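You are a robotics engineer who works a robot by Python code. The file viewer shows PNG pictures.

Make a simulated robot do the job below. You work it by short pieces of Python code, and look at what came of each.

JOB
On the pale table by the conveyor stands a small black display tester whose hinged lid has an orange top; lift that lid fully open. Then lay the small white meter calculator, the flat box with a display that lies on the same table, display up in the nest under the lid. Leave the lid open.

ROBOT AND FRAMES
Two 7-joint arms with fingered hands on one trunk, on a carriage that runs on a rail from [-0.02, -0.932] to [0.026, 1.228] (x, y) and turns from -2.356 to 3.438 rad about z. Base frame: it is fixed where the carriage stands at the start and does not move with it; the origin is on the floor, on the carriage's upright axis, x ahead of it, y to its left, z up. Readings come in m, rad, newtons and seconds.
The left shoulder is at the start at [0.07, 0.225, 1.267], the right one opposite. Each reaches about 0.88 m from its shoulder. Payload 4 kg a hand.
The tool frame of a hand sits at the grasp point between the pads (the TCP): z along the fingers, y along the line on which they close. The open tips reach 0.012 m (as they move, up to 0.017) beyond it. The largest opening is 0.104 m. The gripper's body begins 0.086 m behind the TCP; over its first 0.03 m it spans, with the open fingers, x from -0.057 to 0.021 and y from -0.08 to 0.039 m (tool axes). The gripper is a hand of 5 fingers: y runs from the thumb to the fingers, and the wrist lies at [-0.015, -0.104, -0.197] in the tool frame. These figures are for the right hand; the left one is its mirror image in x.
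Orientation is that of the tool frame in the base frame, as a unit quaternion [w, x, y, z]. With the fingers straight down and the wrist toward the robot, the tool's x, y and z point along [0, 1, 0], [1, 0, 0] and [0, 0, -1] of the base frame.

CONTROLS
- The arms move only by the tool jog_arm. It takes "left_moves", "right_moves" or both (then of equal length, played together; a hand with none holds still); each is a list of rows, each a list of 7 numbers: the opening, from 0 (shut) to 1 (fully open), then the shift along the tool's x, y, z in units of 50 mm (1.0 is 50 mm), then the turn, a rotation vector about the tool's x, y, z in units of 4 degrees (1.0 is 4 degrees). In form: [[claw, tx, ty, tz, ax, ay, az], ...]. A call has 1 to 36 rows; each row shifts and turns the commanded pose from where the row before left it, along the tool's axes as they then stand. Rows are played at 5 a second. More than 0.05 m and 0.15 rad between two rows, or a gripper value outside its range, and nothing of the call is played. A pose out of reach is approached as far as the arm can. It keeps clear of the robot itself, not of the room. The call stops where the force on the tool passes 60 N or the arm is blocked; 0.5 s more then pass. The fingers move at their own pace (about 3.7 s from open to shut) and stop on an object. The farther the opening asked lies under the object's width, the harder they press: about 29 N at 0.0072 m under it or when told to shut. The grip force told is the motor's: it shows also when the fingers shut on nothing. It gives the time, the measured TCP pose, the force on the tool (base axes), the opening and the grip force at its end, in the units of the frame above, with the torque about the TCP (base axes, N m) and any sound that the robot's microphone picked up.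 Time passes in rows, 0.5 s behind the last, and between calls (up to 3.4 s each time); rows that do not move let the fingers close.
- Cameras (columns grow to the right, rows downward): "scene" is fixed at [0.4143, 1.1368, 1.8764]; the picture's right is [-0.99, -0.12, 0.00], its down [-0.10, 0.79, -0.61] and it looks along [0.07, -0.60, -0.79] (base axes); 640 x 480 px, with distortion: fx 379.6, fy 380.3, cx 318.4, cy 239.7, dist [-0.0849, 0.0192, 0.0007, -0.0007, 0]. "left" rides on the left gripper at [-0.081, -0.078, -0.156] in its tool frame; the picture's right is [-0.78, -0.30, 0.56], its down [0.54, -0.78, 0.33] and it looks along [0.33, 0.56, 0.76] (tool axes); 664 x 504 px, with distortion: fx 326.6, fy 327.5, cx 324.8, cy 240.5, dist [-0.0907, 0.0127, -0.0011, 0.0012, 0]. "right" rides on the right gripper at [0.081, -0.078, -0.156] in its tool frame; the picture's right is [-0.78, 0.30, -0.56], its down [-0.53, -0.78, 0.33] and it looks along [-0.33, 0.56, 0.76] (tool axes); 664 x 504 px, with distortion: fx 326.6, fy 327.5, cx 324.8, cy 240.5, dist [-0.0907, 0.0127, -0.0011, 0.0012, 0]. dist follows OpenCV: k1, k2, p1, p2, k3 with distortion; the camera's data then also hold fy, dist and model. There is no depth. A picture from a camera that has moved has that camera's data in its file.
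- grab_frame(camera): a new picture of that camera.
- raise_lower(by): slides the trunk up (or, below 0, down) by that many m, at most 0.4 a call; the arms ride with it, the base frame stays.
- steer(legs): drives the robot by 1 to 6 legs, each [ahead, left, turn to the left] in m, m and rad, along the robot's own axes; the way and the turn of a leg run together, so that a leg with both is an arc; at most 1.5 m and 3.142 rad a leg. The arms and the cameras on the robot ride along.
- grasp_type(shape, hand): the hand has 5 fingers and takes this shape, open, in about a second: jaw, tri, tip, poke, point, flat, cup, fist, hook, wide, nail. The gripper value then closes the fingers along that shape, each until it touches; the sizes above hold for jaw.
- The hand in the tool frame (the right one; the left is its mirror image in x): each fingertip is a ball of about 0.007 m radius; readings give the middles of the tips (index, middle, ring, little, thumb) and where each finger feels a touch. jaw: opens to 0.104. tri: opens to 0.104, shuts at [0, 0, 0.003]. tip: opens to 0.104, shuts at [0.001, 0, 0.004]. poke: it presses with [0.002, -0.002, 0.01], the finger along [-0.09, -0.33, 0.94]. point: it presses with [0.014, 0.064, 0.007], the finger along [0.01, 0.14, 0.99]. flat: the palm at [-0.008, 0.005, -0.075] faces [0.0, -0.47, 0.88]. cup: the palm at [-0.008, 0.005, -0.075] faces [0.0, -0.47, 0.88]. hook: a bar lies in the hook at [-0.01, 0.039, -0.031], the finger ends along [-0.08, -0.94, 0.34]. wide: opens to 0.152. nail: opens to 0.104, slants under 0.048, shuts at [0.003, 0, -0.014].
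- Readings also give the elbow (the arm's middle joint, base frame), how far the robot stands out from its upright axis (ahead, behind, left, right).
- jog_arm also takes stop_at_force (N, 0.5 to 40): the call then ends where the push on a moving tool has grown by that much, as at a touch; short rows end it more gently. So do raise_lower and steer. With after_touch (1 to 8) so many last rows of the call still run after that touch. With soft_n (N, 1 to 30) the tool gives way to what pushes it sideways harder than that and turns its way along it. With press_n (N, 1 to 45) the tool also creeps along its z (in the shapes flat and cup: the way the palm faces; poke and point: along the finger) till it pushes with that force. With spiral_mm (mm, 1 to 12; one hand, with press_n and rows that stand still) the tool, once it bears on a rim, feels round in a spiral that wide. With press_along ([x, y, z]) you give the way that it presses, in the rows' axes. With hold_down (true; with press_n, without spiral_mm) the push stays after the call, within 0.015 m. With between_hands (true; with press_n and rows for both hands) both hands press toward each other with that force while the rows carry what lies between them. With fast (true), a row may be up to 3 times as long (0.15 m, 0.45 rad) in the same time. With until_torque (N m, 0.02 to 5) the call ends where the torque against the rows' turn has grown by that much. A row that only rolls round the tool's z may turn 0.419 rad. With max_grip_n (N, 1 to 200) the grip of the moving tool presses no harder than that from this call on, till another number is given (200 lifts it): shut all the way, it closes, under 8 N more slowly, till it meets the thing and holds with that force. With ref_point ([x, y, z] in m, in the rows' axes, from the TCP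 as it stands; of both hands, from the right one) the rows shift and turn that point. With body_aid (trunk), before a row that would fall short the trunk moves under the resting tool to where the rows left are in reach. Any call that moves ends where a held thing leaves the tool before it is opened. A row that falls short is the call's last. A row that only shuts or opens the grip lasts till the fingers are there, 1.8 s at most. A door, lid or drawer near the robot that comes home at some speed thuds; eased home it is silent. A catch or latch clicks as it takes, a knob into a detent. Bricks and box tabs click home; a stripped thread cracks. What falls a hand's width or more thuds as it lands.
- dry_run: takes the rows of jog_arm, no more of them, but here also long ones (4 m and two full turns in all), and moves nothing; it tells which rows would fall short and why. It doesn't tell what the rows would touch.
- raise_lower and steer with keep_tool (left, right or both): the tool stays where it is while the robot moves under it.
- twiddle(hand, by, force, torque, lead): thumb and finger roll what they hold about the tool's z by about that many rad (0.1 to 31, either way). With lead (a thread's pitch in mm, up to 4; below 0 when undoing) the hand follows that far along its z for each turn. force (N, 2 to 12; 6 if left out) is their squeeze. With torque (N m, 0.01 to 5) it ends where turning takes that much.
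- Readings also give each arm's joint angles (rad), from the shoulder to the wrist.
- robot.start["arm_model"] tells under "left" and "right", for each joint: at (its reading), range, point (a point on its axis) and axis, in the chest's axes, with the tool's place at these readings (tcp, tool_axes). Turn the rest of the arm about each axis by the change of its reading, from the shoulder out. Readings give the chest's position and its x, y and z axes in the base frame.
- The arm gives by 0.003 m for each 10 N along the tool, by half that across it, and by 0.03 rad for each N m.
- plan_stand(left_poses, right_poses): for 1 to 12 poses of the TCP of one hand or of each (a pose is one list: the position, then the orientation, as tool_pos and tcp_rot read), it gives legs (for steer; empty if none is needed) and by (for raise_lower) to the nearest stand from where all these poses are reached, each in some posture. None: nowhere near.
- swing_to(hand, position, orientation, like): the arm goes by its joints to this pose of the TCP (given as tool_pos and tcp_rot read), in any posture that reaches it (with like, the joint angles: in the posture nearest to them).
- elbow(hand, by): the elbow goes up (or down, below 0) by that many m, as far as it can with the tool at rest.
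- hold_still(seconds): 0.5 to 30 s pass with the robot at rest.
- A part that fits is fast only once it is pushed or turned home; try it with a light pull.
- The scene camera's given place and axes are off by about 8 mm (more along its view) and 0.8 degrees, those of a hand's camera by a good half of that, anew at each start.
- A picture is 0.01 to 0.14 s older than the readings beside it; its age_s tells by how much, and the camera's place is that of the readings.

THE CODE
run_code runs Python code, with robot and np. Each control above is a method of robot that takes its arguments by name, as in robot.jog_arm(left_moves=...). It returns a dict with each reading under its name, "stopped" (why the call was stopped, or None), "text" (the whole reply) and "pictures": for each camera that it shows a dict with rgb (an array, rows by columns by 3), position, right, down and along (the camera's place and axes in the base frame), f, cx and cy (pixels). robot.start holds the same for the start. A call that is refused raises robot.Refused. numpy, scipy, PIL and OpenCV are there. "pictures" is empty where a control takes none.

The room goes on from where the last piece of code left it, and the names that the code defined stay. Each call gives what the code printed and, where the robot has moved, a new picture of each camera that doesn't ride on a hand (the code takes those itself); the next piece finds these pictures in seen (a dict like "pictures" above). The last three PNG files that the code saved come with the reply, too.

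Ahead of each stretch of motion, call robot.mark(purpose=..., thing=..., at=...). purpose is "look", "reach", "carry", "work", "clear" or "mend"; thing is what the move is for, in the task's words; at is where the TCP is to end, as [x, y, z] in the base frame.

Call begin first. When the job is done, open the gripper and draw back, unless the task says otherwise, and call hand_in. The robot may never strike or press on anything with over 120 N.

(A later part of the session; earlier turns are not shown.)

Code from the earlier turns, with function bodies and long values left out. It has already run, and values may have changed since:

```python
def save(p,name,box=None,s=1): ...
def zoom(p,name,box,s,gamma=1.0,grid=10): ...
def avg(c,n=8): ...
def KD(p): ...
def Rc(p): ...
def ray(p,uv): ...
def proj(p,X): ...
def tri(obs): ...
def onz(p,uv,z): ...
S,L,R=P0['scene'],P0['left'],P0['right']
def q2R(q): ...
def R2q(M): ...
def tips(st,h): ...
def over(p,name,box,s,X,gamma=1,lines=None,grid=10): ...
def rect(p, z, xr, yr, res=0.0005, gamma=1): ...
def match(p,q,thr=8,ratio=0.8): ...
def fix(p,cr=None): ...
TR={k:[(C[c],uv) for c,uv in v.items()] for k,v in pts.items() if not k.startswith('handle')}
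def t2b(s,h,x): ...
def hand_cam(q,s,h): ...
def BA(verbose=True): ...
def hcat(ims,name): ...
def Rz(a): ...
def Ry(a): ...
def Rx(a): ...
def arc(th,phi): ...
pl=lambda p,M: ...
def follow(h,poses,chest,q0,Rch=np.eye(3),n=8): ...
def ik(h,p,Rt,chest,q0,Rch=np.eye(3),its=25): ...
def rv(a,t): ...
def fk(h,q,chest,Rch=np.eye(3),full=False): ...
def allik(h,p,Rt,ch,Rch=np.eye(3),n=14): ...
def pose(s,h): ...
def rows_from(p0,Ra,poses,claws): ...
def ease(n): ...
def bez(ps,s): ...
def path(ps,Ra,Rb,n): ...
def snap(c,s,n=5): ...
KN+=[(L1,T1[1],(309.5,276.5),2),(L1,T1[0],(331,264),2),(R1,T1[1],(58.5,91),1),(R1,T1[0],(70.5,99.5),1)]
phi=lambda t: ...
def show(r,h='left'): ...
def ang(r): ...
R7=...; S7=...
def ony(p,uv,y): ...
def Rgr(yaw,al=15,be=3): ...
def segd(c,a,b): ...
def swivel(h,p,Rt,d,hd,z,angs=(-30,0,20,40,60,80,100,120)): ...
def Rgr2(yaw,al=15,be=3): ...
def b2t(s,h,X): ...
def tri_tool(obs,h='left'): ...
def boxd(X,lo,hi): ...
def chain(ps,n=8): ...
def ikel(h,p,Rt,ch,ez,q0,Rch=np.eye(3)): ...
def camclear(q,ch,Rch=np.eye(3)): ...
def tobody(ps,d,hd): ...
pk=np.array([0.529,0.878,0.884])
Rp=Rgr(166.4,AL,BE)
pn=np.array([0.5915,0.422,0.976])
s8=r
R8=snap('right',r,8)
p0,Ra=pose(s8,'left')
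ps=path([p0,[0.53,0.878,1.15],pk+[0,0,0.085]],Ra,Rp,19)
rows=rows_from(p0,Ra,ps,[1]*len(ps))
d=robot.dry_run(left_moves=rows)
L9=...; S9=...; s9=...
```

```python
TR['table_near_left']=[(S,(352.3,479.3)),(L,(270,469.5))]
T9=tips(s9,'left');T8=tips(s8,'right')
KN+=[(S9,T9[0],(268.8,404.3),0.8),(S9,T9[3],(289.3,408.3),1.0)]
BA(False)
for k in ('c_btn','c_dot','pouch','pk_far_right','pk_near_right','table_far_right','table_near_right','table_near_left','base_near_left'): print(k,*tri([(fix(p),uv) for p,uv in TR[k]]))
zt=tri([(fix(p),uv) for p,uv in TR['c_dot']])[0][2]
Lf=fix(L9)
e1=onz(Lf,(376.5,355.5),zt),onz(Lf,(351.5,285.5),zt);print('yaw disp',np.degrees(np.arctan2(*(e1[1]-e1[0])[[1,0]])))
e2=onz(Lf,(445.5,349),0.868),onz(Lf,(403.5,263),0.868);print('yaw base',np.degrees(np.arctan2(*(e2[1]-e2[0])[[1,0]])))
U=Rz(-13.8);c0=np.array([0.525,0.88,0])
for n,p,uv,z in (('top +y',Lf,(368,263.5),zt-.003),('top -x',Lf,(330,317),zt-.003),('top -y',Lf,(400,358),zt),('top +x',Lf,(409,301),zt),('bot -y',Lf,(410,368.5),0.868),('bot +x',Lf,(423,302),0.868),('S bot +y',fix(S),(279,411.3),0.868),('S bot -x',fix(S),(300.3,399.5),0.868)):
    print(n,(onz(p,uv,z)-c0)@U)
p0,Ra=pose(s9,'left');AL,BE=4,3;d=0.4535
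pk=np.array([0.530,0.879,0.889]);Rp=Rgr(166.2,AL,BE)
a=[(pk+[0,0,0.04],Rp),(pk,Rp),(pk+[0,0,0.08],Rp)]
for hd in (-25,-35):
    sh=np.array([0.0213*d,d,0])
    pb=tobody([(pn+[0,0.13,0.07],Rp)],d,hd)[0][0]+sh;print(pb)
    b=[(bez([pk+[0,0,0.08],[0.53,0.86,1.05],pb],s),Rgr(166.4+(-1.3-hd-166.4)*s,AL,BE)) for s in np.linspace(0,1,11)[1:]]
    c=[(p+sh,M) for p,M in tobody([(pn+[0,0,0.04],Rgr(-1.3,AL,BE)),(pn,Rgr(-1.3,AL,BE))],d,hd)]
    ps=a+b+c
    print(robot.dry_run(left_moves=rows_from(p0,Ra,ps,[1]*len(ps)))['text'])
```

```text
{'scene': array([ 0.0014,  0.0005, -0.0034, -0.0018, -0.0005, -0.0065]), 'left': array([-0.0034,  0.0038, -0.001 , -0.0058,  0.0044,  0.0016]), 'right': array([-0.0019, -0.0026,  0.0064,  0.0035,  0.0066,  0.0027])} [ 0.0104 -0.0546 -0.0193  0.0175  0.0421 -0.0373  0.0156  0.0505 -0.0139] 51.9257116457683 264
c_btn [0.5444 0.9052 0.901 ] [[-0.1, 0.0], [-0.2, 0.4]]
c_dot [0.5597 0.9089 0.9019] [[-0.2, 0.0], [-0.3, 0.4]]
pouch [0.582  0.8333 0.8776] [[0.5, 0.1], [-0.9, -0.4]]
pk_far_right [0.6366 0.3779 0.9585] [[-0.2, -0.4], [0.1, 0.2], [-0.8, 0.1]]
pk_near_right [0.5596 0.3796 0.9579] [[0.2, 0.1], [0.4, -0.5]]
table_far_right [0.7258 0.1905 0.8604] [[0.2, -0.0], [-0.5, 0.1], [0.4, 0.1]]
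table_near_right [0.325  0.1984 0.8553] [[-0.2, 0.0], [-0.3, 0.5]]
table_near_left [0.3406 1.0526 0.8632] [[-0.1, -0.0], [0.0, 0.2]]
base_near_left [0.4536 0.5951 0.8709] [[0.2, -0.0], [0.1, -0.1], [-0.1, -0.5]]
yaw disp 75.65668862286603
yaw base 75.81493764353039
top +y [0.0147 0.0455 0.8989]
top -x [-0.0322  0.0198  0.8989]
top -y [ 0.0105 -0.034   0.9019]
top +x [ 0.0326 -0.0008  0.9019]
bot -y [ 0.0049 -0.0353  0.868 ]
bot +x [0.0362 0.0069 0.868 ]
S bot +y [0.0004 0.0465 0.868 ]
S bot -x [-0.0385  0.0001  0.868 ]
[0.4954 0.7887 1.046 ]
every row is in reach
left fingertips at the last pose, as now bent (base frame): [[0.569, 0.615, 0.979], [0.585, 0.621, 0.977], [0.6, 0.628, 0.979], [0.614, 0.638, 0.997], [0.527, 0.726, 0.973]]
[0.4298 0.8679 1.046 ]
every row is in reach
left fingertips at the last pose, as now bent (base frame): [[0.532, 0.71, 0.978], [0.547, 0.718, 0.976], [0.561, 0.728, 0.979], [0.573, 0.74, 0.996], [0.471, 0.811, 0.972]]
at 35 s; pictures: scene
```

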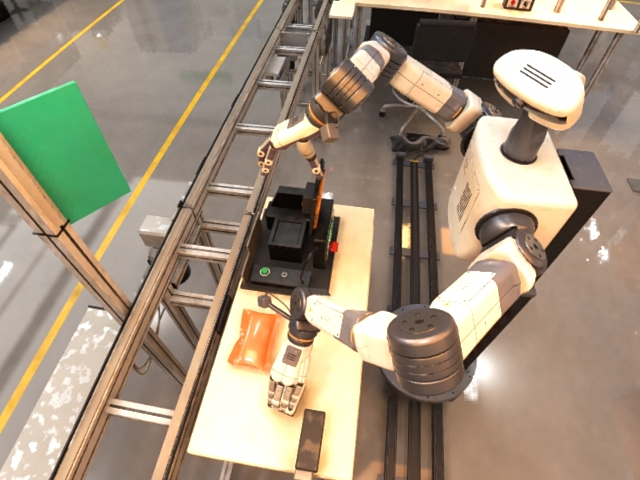

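```python
cc0=np.array([0.526,0.885,0.8885]);pk=cc0+Rz(-14.2)@[0.006,0,0];Rp=Rgr(165.8,AL,BE)
robot.mark(purpose='reach',thing='small white meter calculator',at=[float(x) for x in pk])
ps=path([p0,pk+[0,0,0.06],pk+[0,0,0.03],pk],Ra,Rp,6)
r=robot.jog_arm(left_moves=rows_from(p0,Ra,ps,[1]*6),stop_at_force=6);s10=r;show(r);print(pk)
L10=snap('left',r);S10=snap('scene',r,8)
if not r['stopped'] and 'left_touch' not in r and np.linalg.norm(np.array(r['left_tool_pos'])-pk)<0.003:
    r=robot.jog_arm(left_moves=[[0,0,0,0,0,0,0]]*2,max_grip_n=16);s11=r;show(r)
    L11=snap('left',r)
    over(fix(L11),'l2.png',(220,150,480,440),4,tips(r,'left'),1.2,None,10)
over(fix(L10),'l.png',(220,150,480,440),4,tips(s10,'left'),1.2,None,10)
over(fix(S10),'s.png',(230,330,380,480),6,tips(s10,'left'),1.2,None)
```

```text
stopped None
time: 39.1
left_tool_pos: [0.5306, 0.8835, 0.8884]
left_tcp_rot: [0.037, 0.121, 0.992, 0.021]
left_contact_force: [0.0, -0.1, -0.1]
left_torque: [-0.01, -0.01, -0.02]
left_gripper_width: 0.1037
left_gripper_force: 0.1
left_shape: jaw
left_fingertips: [[-0.0061, 0.0575, 0.0039], [0.0111, 0.059, 0.0044], [0.0273, 0.0585, 0.0], [0.0431, 0.057, -0.0185], [0.0004, -0.06, 0.0023]]
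left_joint angles: [-1.162, 2.56, 0.22, 1.759, 1.117, -0.942, 2.705]
left_elbow: [0.3474, 0.8611, 1.3642]
left joints allow a turn about the tool's z of: [1.745, 0.0]
robot x, y, heading: [0.0067, 0.4535, 0.001]
chest position: [0.0096, 0.4512, 1.2662]
[0.5318 0.8835 0.8885]
stopped None
time: 41.8
left_tool_pos: [0.5309, 0.8836, 0.8888]
left_tcp_rot: [0.038, 0.121, 0.992, 0.021]
left_contact_force: [0.3, 0.0, 1.6]
left_mean force: [0.08, 0.16, 0.6]
left_torque: [0.07, -0.08, 0.04]
left_gripper_width: 0.0863
left_gripper_force: 16.1
left_shape: jaw
left_fingertips: [[-0.0062, 0.0506, 0.0057], [0.0105, 0.0451, 0.0046], [0.0281, 0.0475, 0.0004], [0.0429, 0.0502, -0.0158], [-0.0008, -0.0488, 0.0035]]
left_touch: [[-0.0066, 0.0421, -0.0066], [0.011, 0.041, 0.0043], [0.0279, 0.0424, -0.0001], -, [-0.001, -0.0446, 0.0033]]
left_joint angles: [-1.162, 2.56, 0.22, 1.759, 1.115, -0.946, 2.709]
left_elbow: [0.3474, 0.8611, 1.3642]
left joints allow a turn about the tool's z of: [1.745, 0.0]
robot x, y, heading: [0.0067, 0.4535, 0.001]
chest position: [0.0096, 0.4513, 1.2662]
at 42 s; pictures: scene, l2.png, l.png, s.png
```

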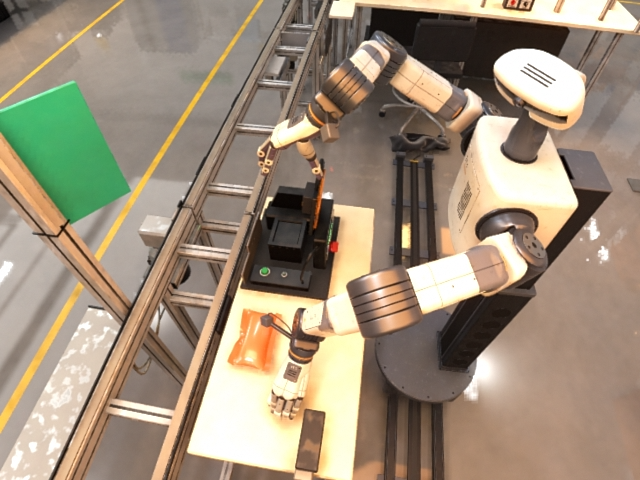

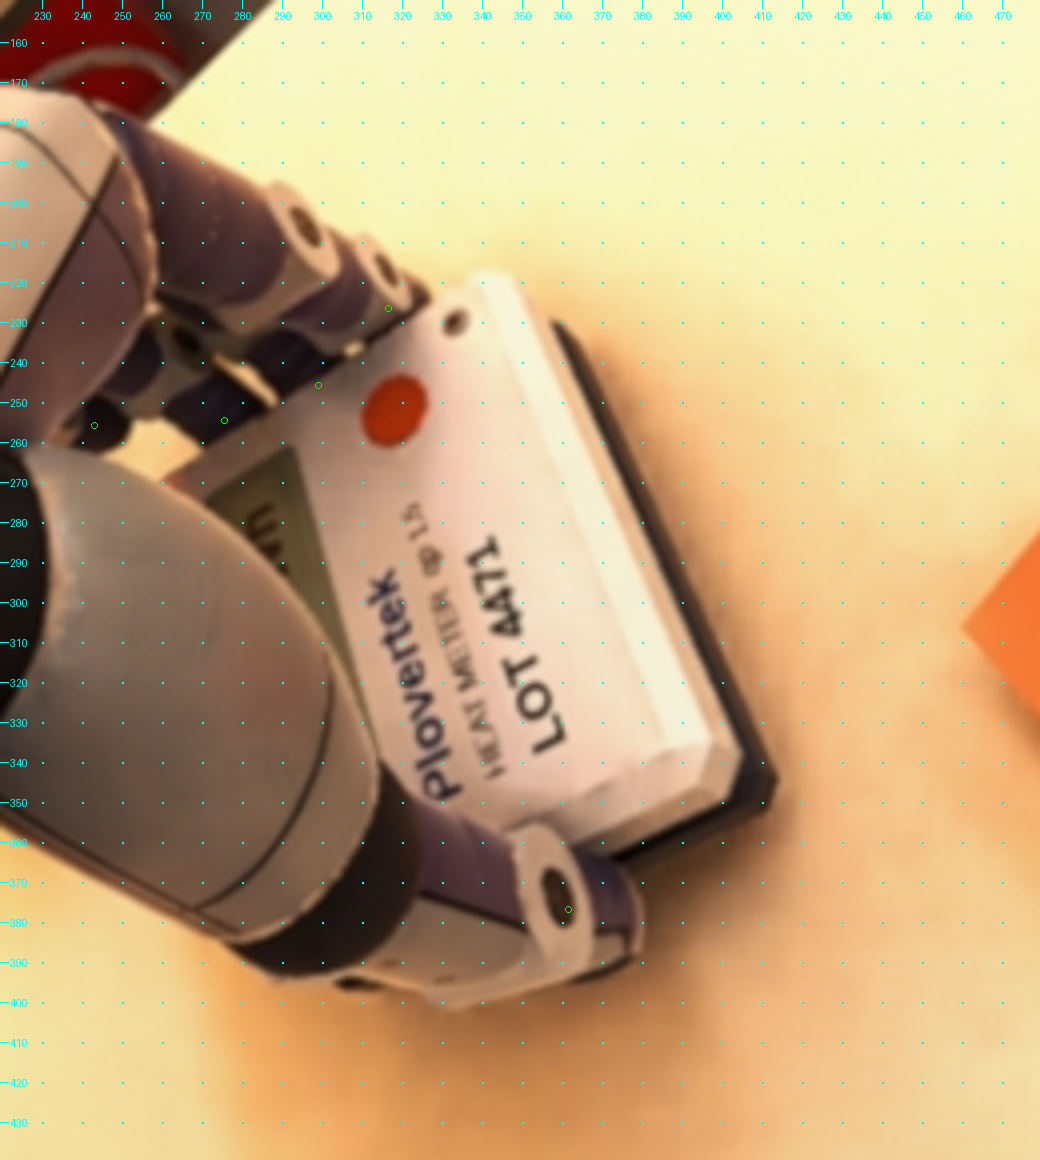

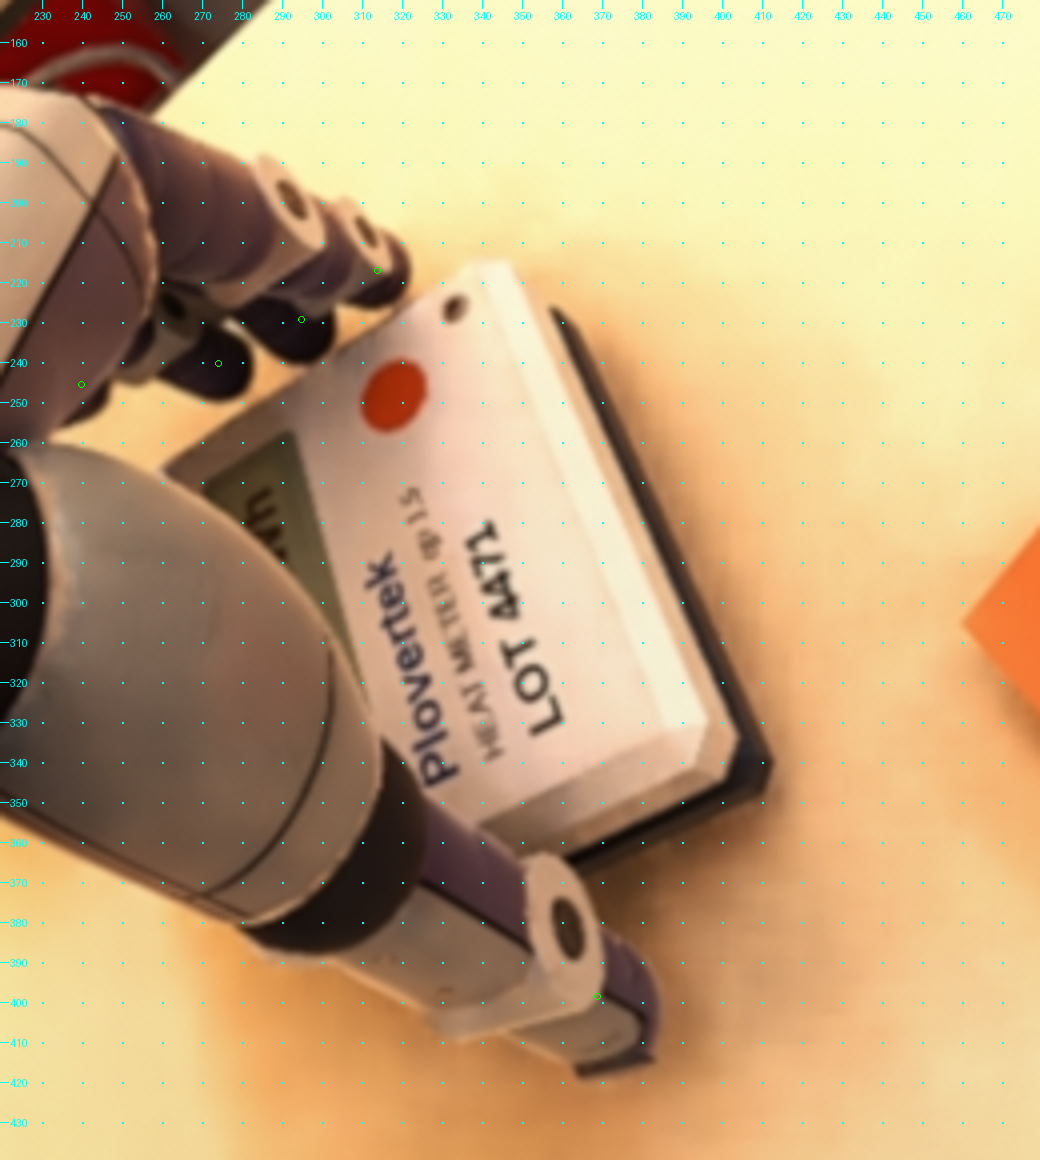

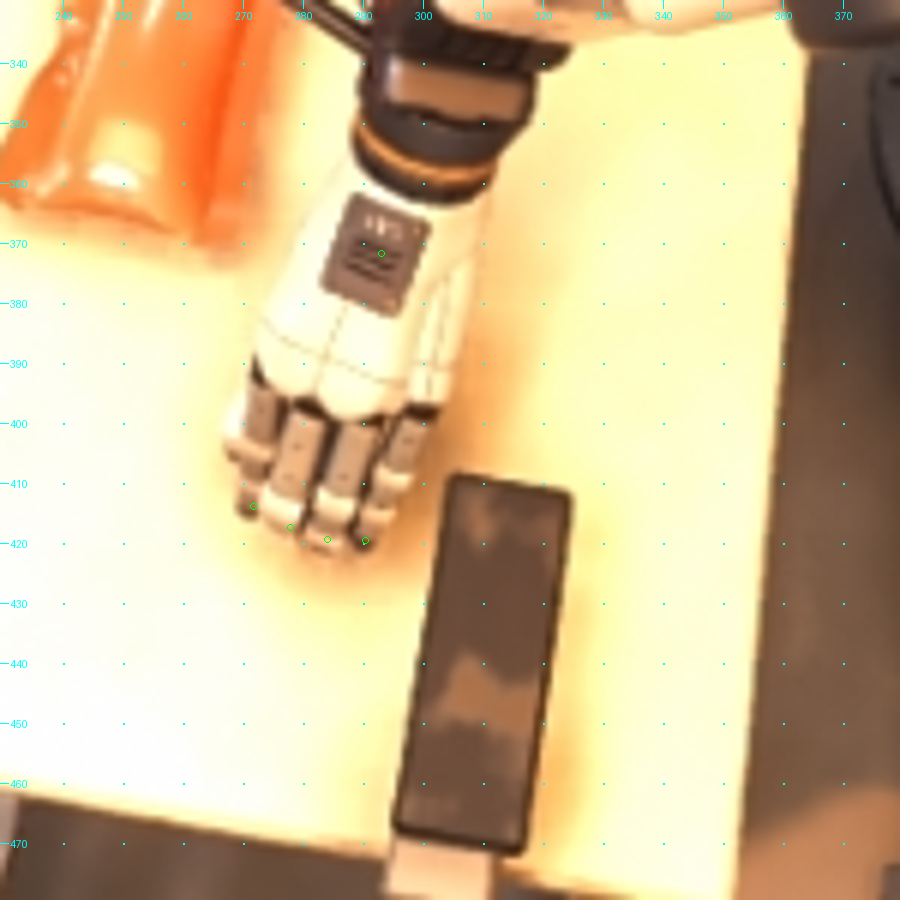

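```python
p0,Ra=pose(s11,'left');hd=-25;d=0.4535;sh=np.array([0.0067,d,0])
pn=np.array([0.592,0.422,0.975])
pb=Rz(-hd)@(pn+[0,0.13,0.07]-sh)+sh
n=28;ps=[]
for t in np.linspace(0,1,n+1)[1:]:
    s=0.4*t+0.6*(0.5-0.5*np.cos(np.pi*t));u=np.clip((t-0.14)/0.86,0,1);u=0.5*u+0.5*(0.5-0.5*np.cos(np.pi*u))
    ps.append((bez([p0,p0+[0,0,0.15],p0+[0,0,0.16],[0.51,0.83,1.045],pb],s),Rz((-1-hd-166)*u)@Ra))
rows=rows_from(p0,Ra,ps,[0]*n);print(max(np.linalg.norm(x[4:])*np.radians(4) for x in rows),[p[0][2].round(3) for p in ps[:8]])
dd=robot.dry_run(left_moves=rows);print(dd['text'])
if dd['text'].startswith('every row'):
    robot.mark(purpose='carry',thing='small white meter calculator',at=[float(x) for x in pn])
    r=robot.jog_arm(left_moves=rows);s12=r;show(r)
    L12=snap('left',r);S12=snap('scene',r,8);R12=snap('right',r)
    over(fix(L12),'l.png',(220,150,480,440),4,tips(r,'left'),1,None,10)
    zoom(S12,'s.png',(230,280,420,480),5,1.2)
    save(L12,'l2.png',None,1.5)
```

```text
0.13209331833571933 [np.float64(0.898), np.float64(0.909), np.float64(0.922), np.float64(0.935), np.float64(0.948), np.float64(0.962), np.float64(0.975), np.float64(0.987)]
every row is in reach
left fingertips at the last pose, as now bent (base frame): [[0.512, 0.742, 1.043], [0.525, 0.753, 1.044], [0.542, 0.759, 1.047], [0.557, 0.764, 1.062], [0.476, 0.835, 1.041]]
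stopped None
time: 48.5
left_tool_pos: [0.4953, 0.7898, 1.0456]
left_tcp_rot: [0.035, 0.977, 0.208, -0.031]
left_contact_force: [-0.2, -0.1, -0.9]
left_torque: [0.04, 0.0, 0.03]
left_gripper_width: 0.085
left_gripper_force: 16.0
left_shape: jaw
left_fingertips: [[-0.0065, 0.05, 0.0049], [0.0106, 0.0472, 0.0042], [0.0265, 0.0474, 0.0005], [0.0438, 0.0473, -0.0137], [-0.0007, -0.0482, 0.0023]]
left_touch: [[-0.0058, 0.0431, -0.0065], [0.011, 0.0418, 0.003], [0.0276, 0.0422, 0.0014], -, [-0.0014, -0.0434, 0.0036]]
left_joint angles: [-0.634, 2.346, -0.03, 1.719, 0.14, 0.761, 1.384]
left_elbow: [0.235, 0.921, 1.4448]
left joints allow a turn about the tool's z of: [5.411, -3.665]
robot x, y, heading: [0.0067, 0.4535, 0.001]
chest position: [0.0102, 0.4513, 1.2672]
at 49 s; pictures: scene, l.png, s.png, l2.png
```

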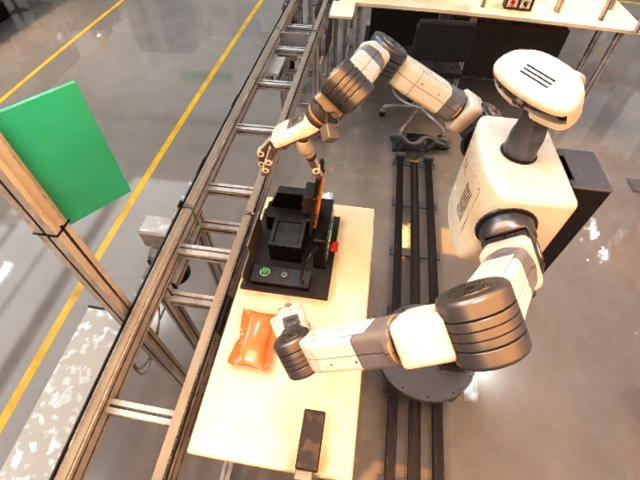

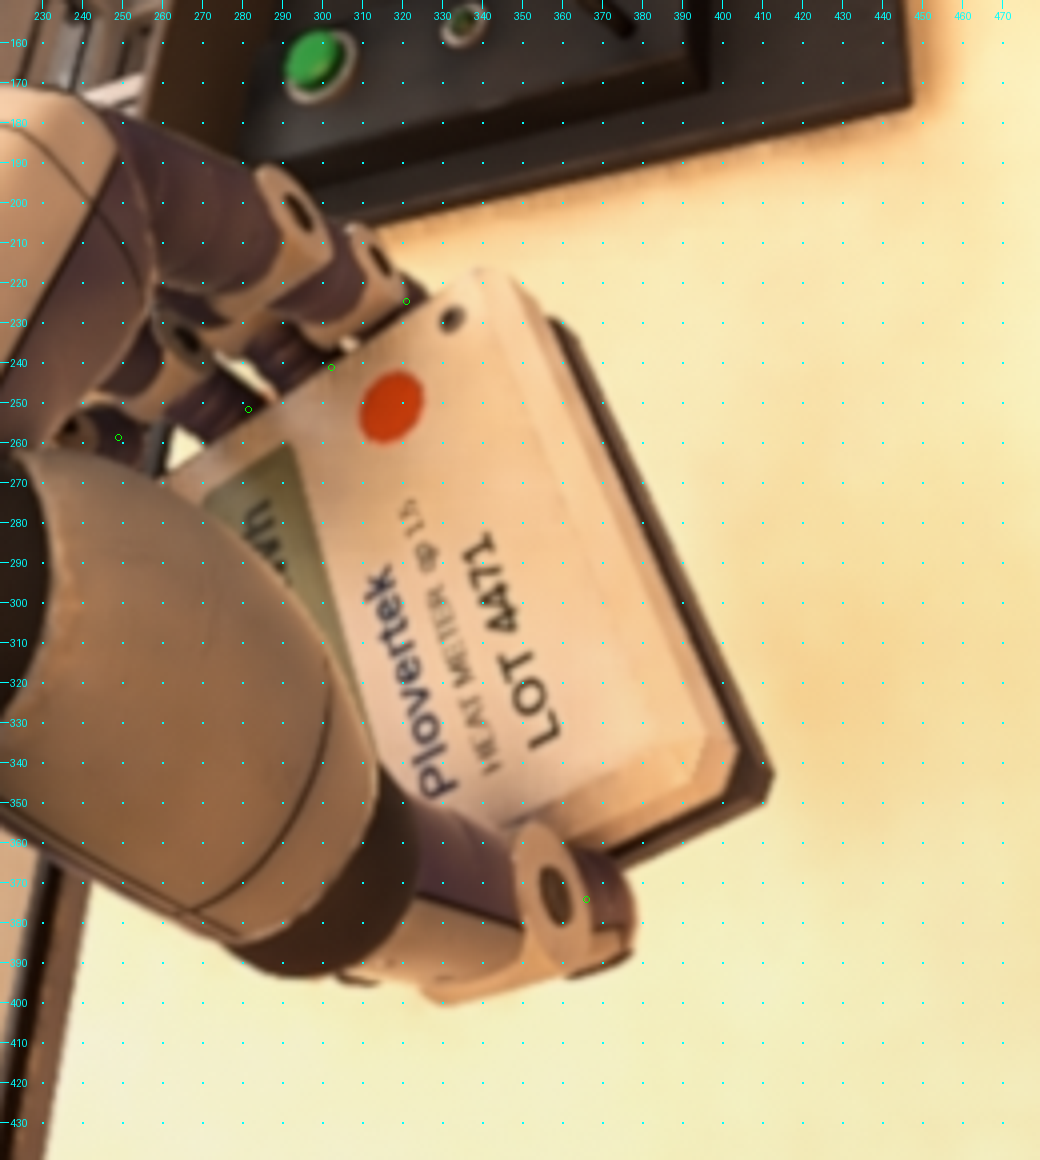

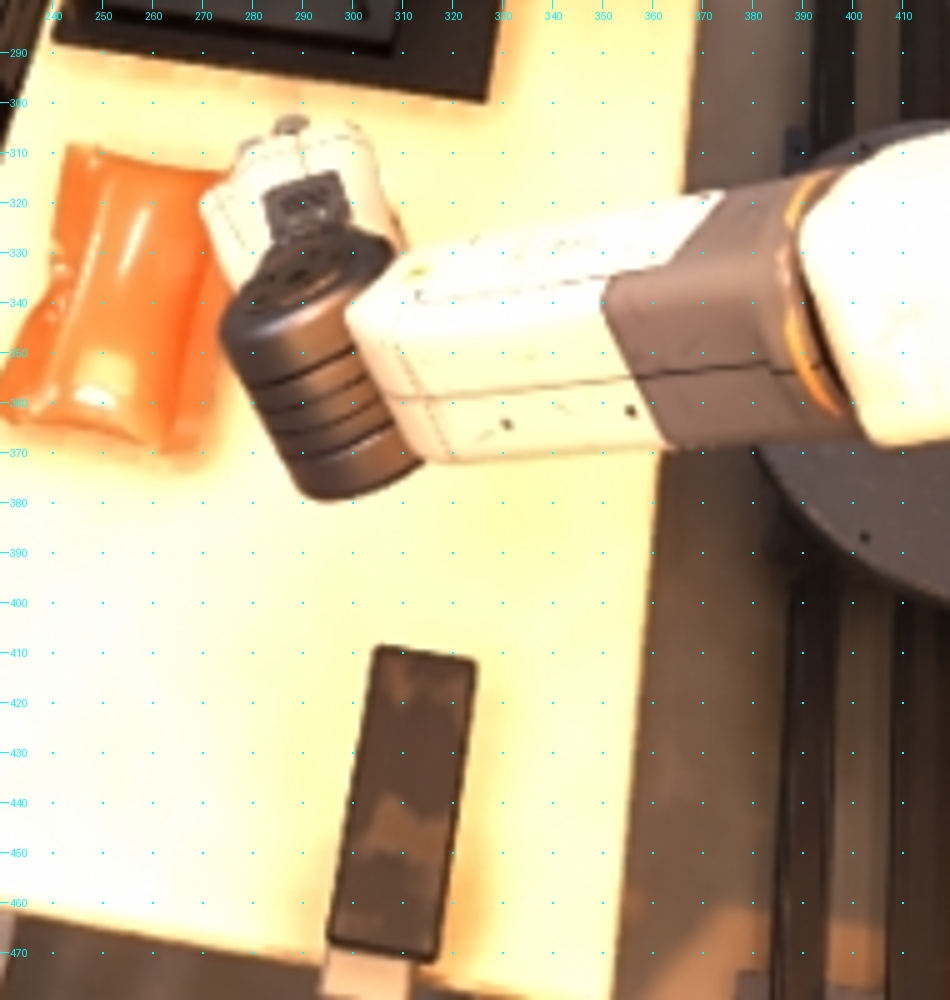

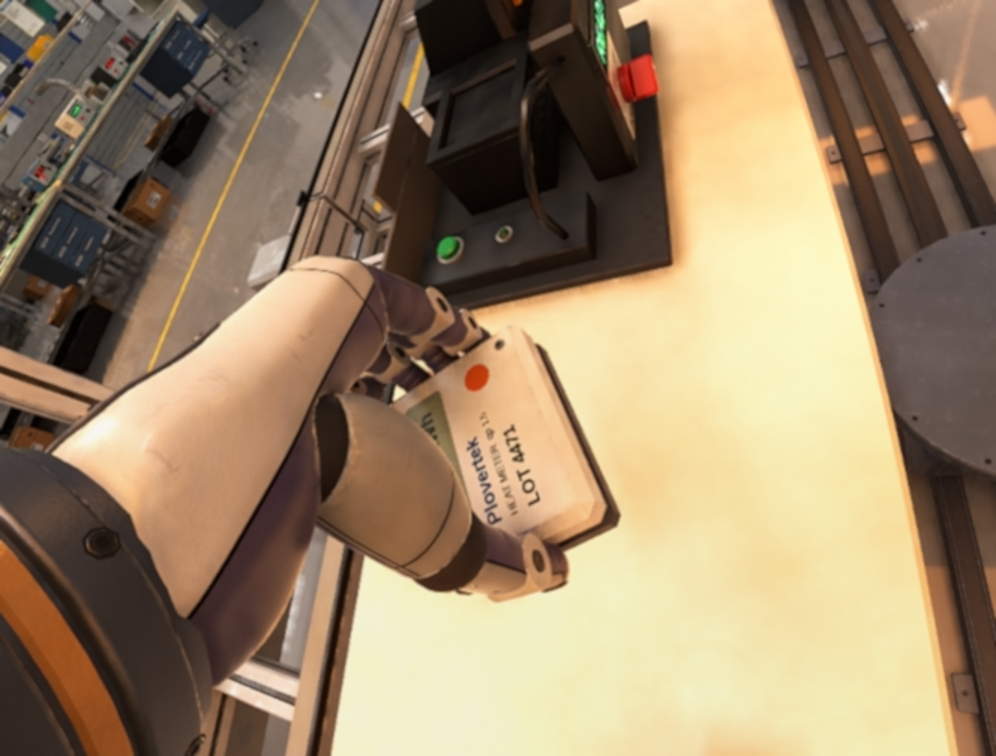

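```python
p0,Ra=pose(s12,'left')
c=[(Rz(25)@(p-sh)+sh,Ra) for p in (pn+[0,0,0.03],pn-[0,0,0.008])]
dd=robot.dry_run(left_moves=rows_from(p0,Ra,c,[0,0]));print(dd['text'])
if dd['text'].startswith('every row'):
    r=robot.steer(legs=[[0,0,float(np.radians(-25))]]);s13=r;print(r['text'])
    L13=snap('left',r,8);S13=snap('scene',r,8);R13=snap('right',r,8)
    save(L13,'l2.png',None,1.5)
    zoom(L13,'l.png',(240,60,440,260),5,0.55)
    zoom(R13,'r.png',(0,200,240,420),4,0.55)
```

```text
every row is in reach
left fingertips at the last pose, as now bent (base frame): [[0.567, 0.625, 0.965], [0.581, 0.635, 0.965], [0.596, 0.641, 0.967], [0.611, 0.649, 0.981], [0.531, 0.716, 0.962]]
time: 50.4
left_tool_pos: [0.5956, 0.5556, 1.0456]
left_tcp_rot: [0.027, 0.999, -0.007, -0.038]
left_contact_force: [-0.1, -0.1, -1.1]
left_torque: [-0.03, 0.03, -0.03]
left_gripper_width: 0.085
left_gripper_force: 16.4
left_shape: jaw
left_fingertips: [[-0.0065, 0.05, 0.0049], [0.0106, 0.0472, 0.0042], [0.0265, 0.0474, 0.0005], [0.0438, 0.0473, -0.0137], [-0.0007, -0.0482, 0.0023]]
left_touch: [[-0.0067, 0.043, -0.006], [0.0107, 0.0423, 0.0032], [0.0272, 0.0417, 0.0009], -, [-0.0016, -0.044, 0.004]]
left_joint angles: [-0.634, 2.347, -0.031, 1.719, 0.14, 0.761, 1.384]
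left_elbow: [0.4087, 0.7791, 1.4466]
right_tool_pos: [0.541, 0.3229, 1.3289]
right_tcp_rot: [0.0, 0.841, 0.541, 0.0]
right_contact_force: [-0.1, -0.2, -0.7]
right_torque: [0.0, 0.02, 0.02]
right_gripper_width: 0.1039
right_gripper_force: 0.0
right_shape: jaw
right_fingertips: [[0.0059, 0.0586, 0.0037], [-0.0115, 0.0594, 0.0041], [-0.0281, 0.0591, 0.0003], [-0.0427, 0.0565, -0.0192], [0.0, -0.0588, 0.0024]]
right_joint angles: [2.079, 0.017, -1.412, 1.326, -1.742, 1.686, -1.854]
right_elbow: [0.2551, 0.1056, 1.4351]
trunk travel left (down, up): [-0.761, 0.179]
robot x, y, heading: [0.0114, 0.4525, -0.433]
stands out: [0.754, 0.513, 0.965, 1.521]
chest position: [0.0098, 0.4532, 1.2652]
chest axes: [[0.9087, -0.4175, 0.0002], [0.4175, 0.9087, -0.0012], [0.0003, 0.0012, 1.0]]
at 50 s; pictures: scene, l2.png, l.png, r.png
```

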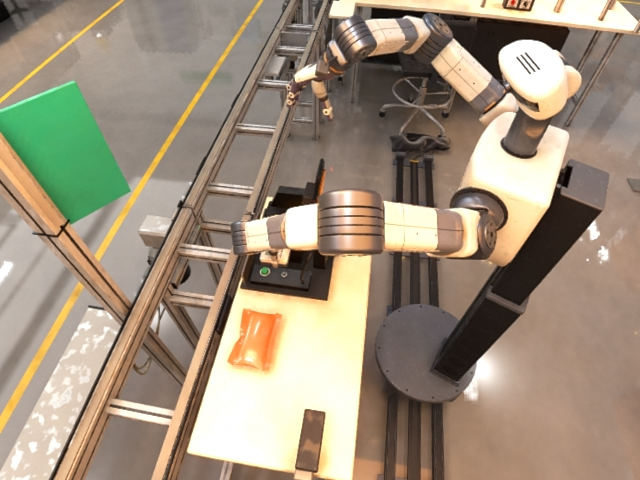

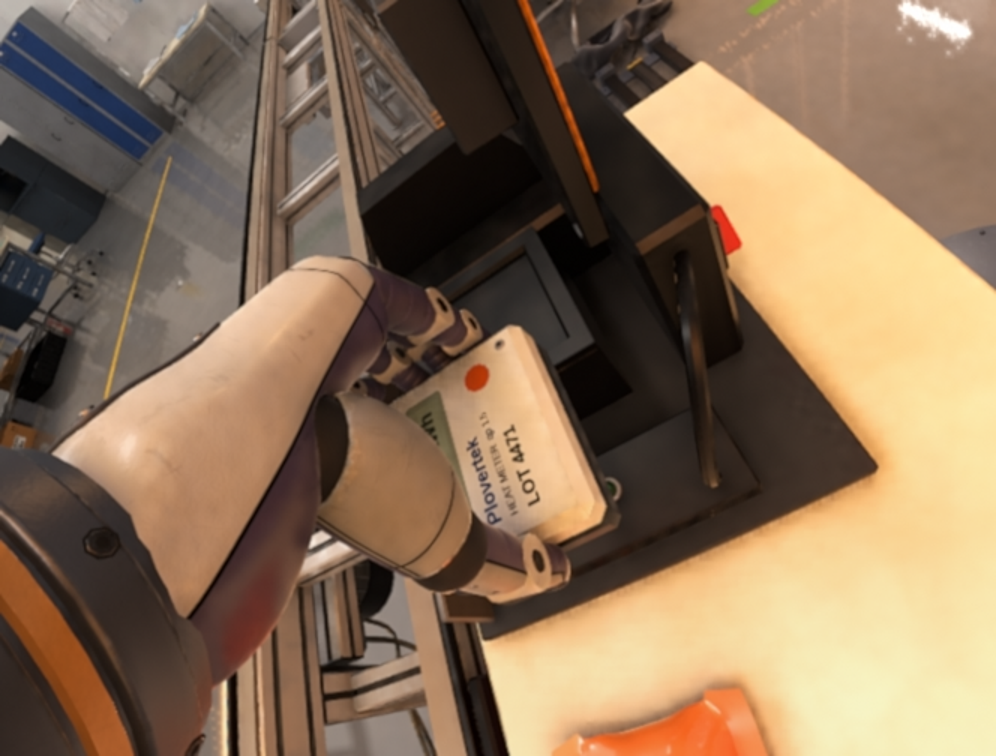

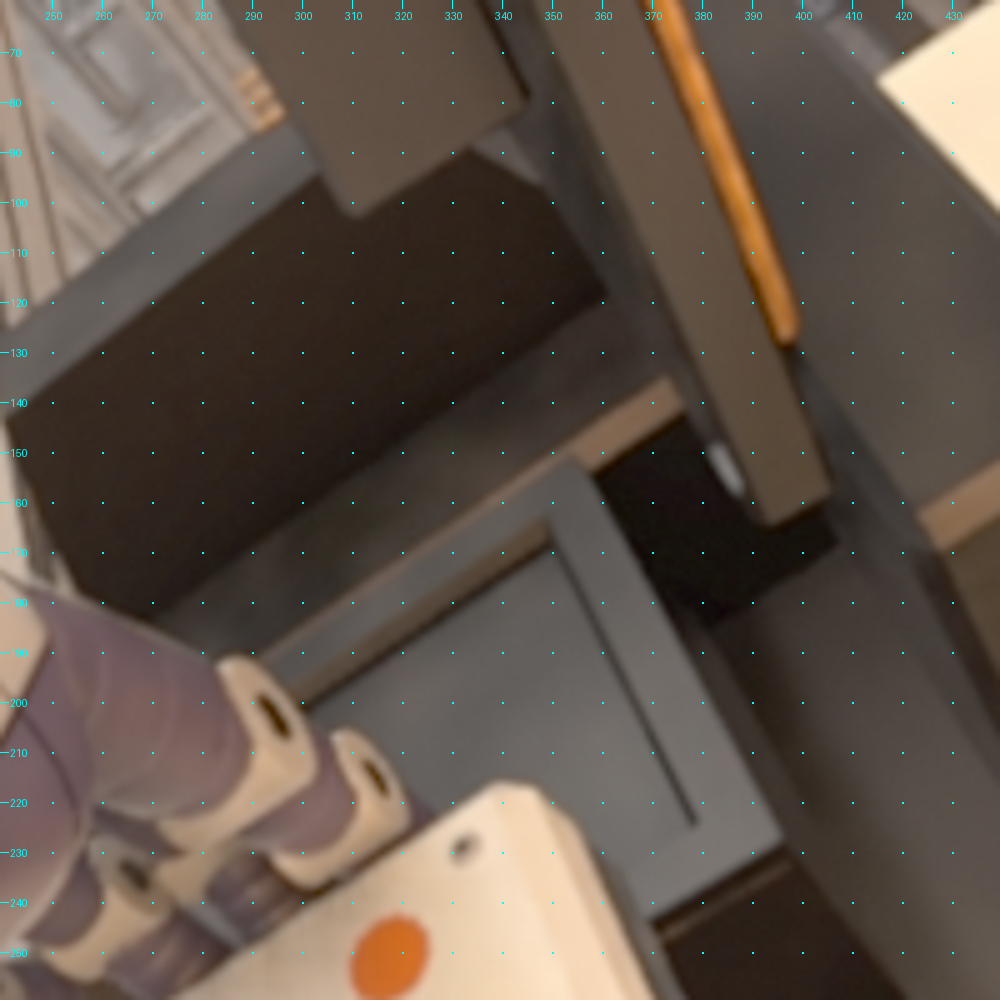

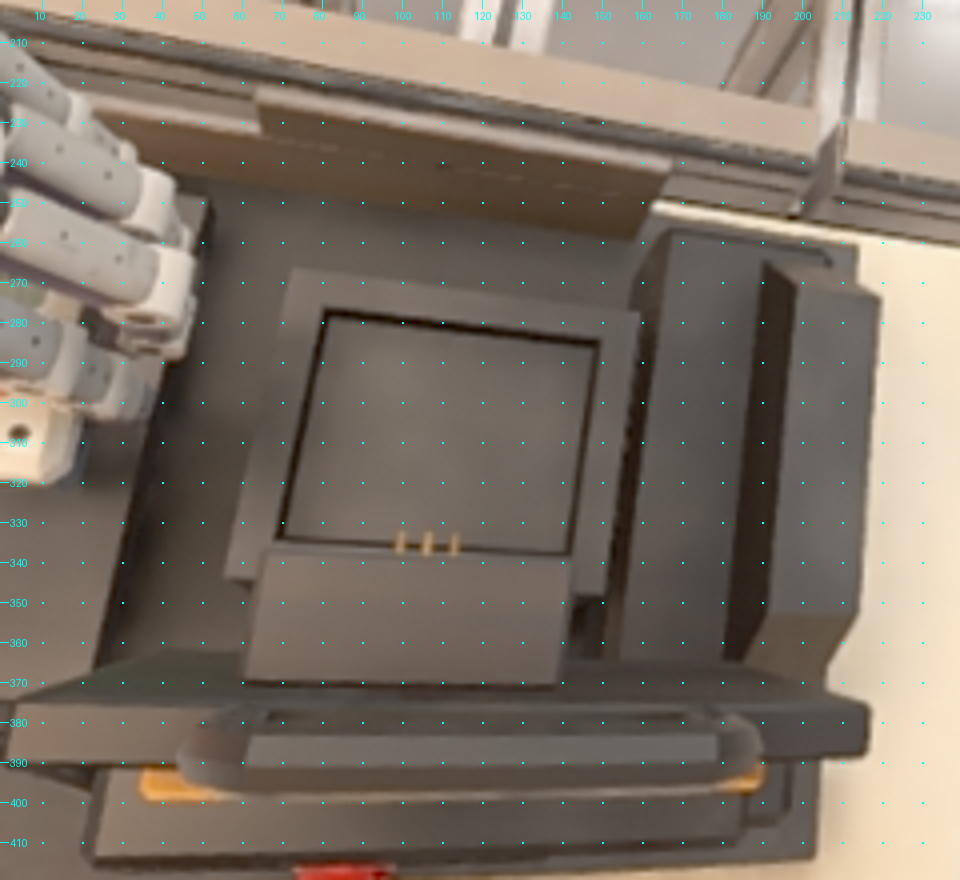

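```python
TR['pk_far_right'].append((R13,(149.3,284.3)))
TR['pk_far_left'].append((R13,(80,276.2)))
TR['pk_near_right'].append((L13,(348.7,162.7)))
TR['pk_near_left']+=[(L13,(379.3,224.5)),(R13,(68.2,334.3))]
TR['nb_far_left'].append((R13,(72.3,266)))
TR['nb_near_left']+=[(L13,(396.5,227.5)),(R13,(55.5,344))]
TR['nb_near_right']=[(L13,(354,150)),(R13,(150.5,348.5)),(R7,(5.5,251.5))]
TR['nb_far_right']=[(R13,(159.5,277)),(R7,(61.5,195))]
TR['base_near_left']+=[(L13,(585.5,310.5))]
TR['table_near_right'].append((L13,(468,40)))
TR['rail_cut2'].append((R13,(211.5,229.5)))
TR['green'].append((L12,(298,163)))
TR['h_dot']=[(L13,(332.2,229)),(R13,(4.5,307.5))]
BA(False)
PK={}
for k in TR:
    if k[:2] in('pk','nb','h_','c_'): PK[k],e=tri([(fix(p),uv) for p,uv in TR[k]]);print(k,PK[k],e)
print('dot in tool',b2t(s13,'left',PK['h_dot']),b2t(s11,'left',onz(fix(L11),(333.2,229.8),PK['c_dot'][2])))
hcat([rect(fix(p),0.959,(0.53,0.67),(0.34,0.49),0.0003,0.55) for p in (L13,R13,R8)],'t.png')
hcat([rect(fix(L11),z,(0.47,0.59),(0.815,0.945),0.00025,1) for z in (0.899,0.866)],'t2.png')
```

```text
{'scene': array([ 0.0007,  0.0029, -0.0033, -0.0001, -0.0008, -0.0065]), 'left': array([-0.0024,  0.0028,  0.0003, -0.006 ,  0.0033,  0.0042]), 'right': array([-0.0023, -0.0042,  0.0074,  0.0018,  0.007 ,  0.0032])} [ 0.0116 -0.0534 -0.0197  0.0186  0.0427 -0.0373  0.0166  0.0512 -0.0139] 82.54895378681263 302
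pk_far_right [0.6376 0.3783 0.9581] [[-0.2, -0.3], [-0.1, 0.3], [-0.7, -0.0], [0.2, 0.1]]
pk_near_right [0.5606 0.3796 0.959 ] [[0.2, -0.3], [0.3, -0.5], [0.6, 0.7]]
pk_far_left [0.6382 0.4684 0.9622] [[-0.1, 0.0], [0.2, 0.2], [-0.2, 0.1]]
pk_near_left [0.5618 0.4696 0.9615] [[0.0, 0.3], [0.5, -0.3], [0.4, -1.1], [-0.2, -0.3]]
nb_far_left [0.6503 0.4799 0.9616] [[-0.2, 0.1], [0.4, -0.1], [-0.3, 0.7]]
nb_near_left [0.5496 0.4819 0.9612] [[-0.1, 0.4], [0.5, 0.2], [0.5, -1.2], [-0.3, -0.6]]
c_btn [0.5453 0.9057 0.901 ] [[-0.2, 0.0], [-0.3, 0.5]]
c_dot [0.5606 0.9095 0.9018] [[-0.2, 0.0], [-0.3, 0.5]]
nb_near_right [0.5473 0.3673 0.9596] [[1.5, -0.8], [0.3, -1.0], [0.1, -0.4]]
nb_far_right [0.65   0.3656 0.9587] [[-0.0, 0.1], [0.1, -0.1]]
h_dot [0.5758 0.5222 1.0558] [[0.7, -0.4], [0.0, -0.5]]
dot in tool [-0.02    0.0342 -0.0069] [-0.0236  0.0295 -0.0099]
at 50 s; pictures: t.png, t2.png
```

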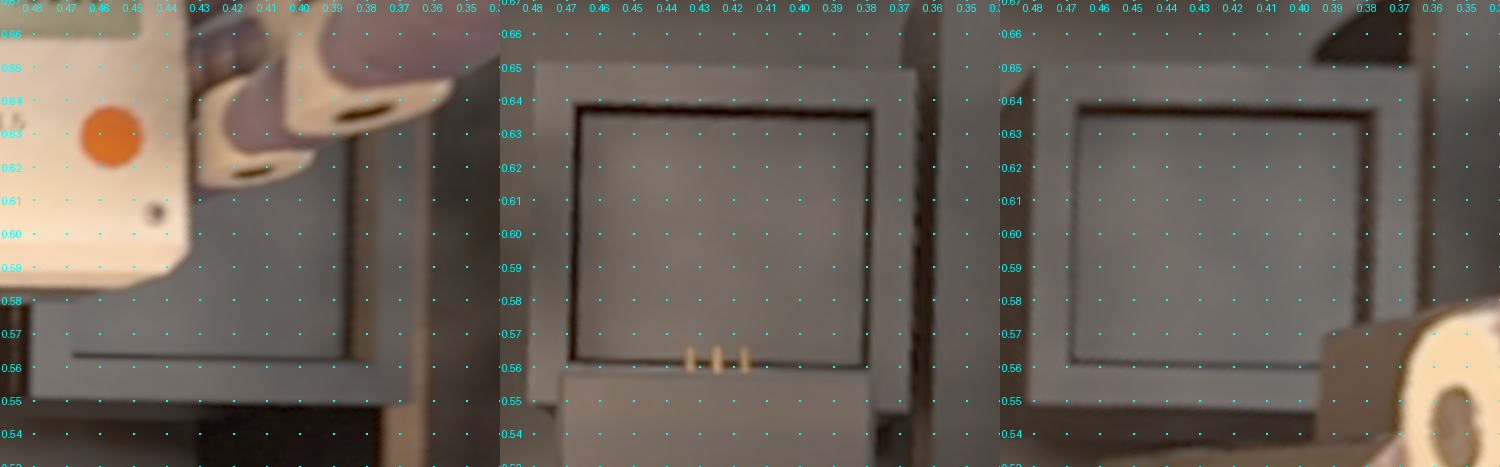

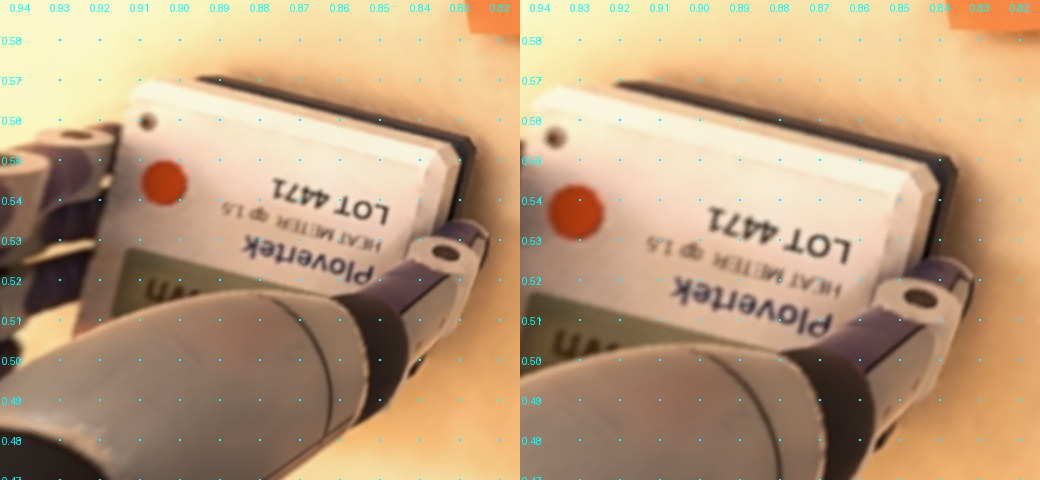

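```python
p0,Ra=pose(s13,'left');Rn=Rz(-0.6)@Ra;ph=np.array([0.5945,0.4235,0.996])
ps=path([p0,[0.596,0.45,1.03],ph],Ra,Rn,10)
rows=rows_from(p0,Ra,ps,[0]*10)
dd=robot.dry_run(left_moves=rows+rows_from(ph,Rn,[(ph-[0,0,0.03],Rn)],[0]));print(dd['text'])
if dd['text'].startswith('every row'):
    robot.mark(purpose='carry',thing='small white meter calculator',at=[0.5945,0.4225,0.975])
    r=robot.jog_arm(left_moves=rows);s14=r;show(r)
    L14=snap('left',r,8);S14=snap('scene',r,8);R14=snap('right',r,8)
    zoom(L14,'l.png',(300,180,460,420),5,0.55)
    zoom(R14,'r.png',(20,230,200,390),6,0.55)
    save(L14,'l2.png',None,1.5)
```

```text
every row is in reach
left fingertips at the last pose, as now bent (base frame): [[0.586, 0.373, 0.964], [0.603, 0.375, 0.964], [0.619, 0.375, 0.966], [0.636, 0.375, 0.979], [0.593, 0.47, 0.961]]
stopped None
time: 52.8
left_tool_pos: [0.5928, 0.4229, 0.995]
left_tcp_rot: [0.026, 0.999, -0.012, -0.04]
left_contact_force: [1.3, -0.4, -0.9]
left_torque: [0.02, 0.0, -0.01]
left_gripper_width: 0.0847
left_gripper_force: 15.6
left_shape: jaw
left_fingertips: [[-0.0065, 0.05, 0.0049], [0.0116, 0.0464, 0.0047], [0.0276, 0.0483, 0.0006], [0.0438, 0.0473, -0.0137], [0.0008, -0.0481, 0.0026]]
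left_touch: [[-0.0061, 0.043, -0.0064], [0.0126, 0.0418, 0.0041], [0.0279, 0.0434, 0.0016], -, [0.0013, -0.0431, 0.0039]]
left_joint angles: [-0.988, 2.471, 0.367, 1.663, 0.063, 0.531, 1.588]
left_elbow: [0.4669, 0.7148, 1.4021]
left joints allow a turn about the tool's z of: [0.698, -0.524]
robot x, y, heading: [0.0114, 0.4524, -0.433]
chest position: [0.0089, 0.4508, 1.2666]
at 53 s; pictures: scene, l.png, r.png, l2.png
```

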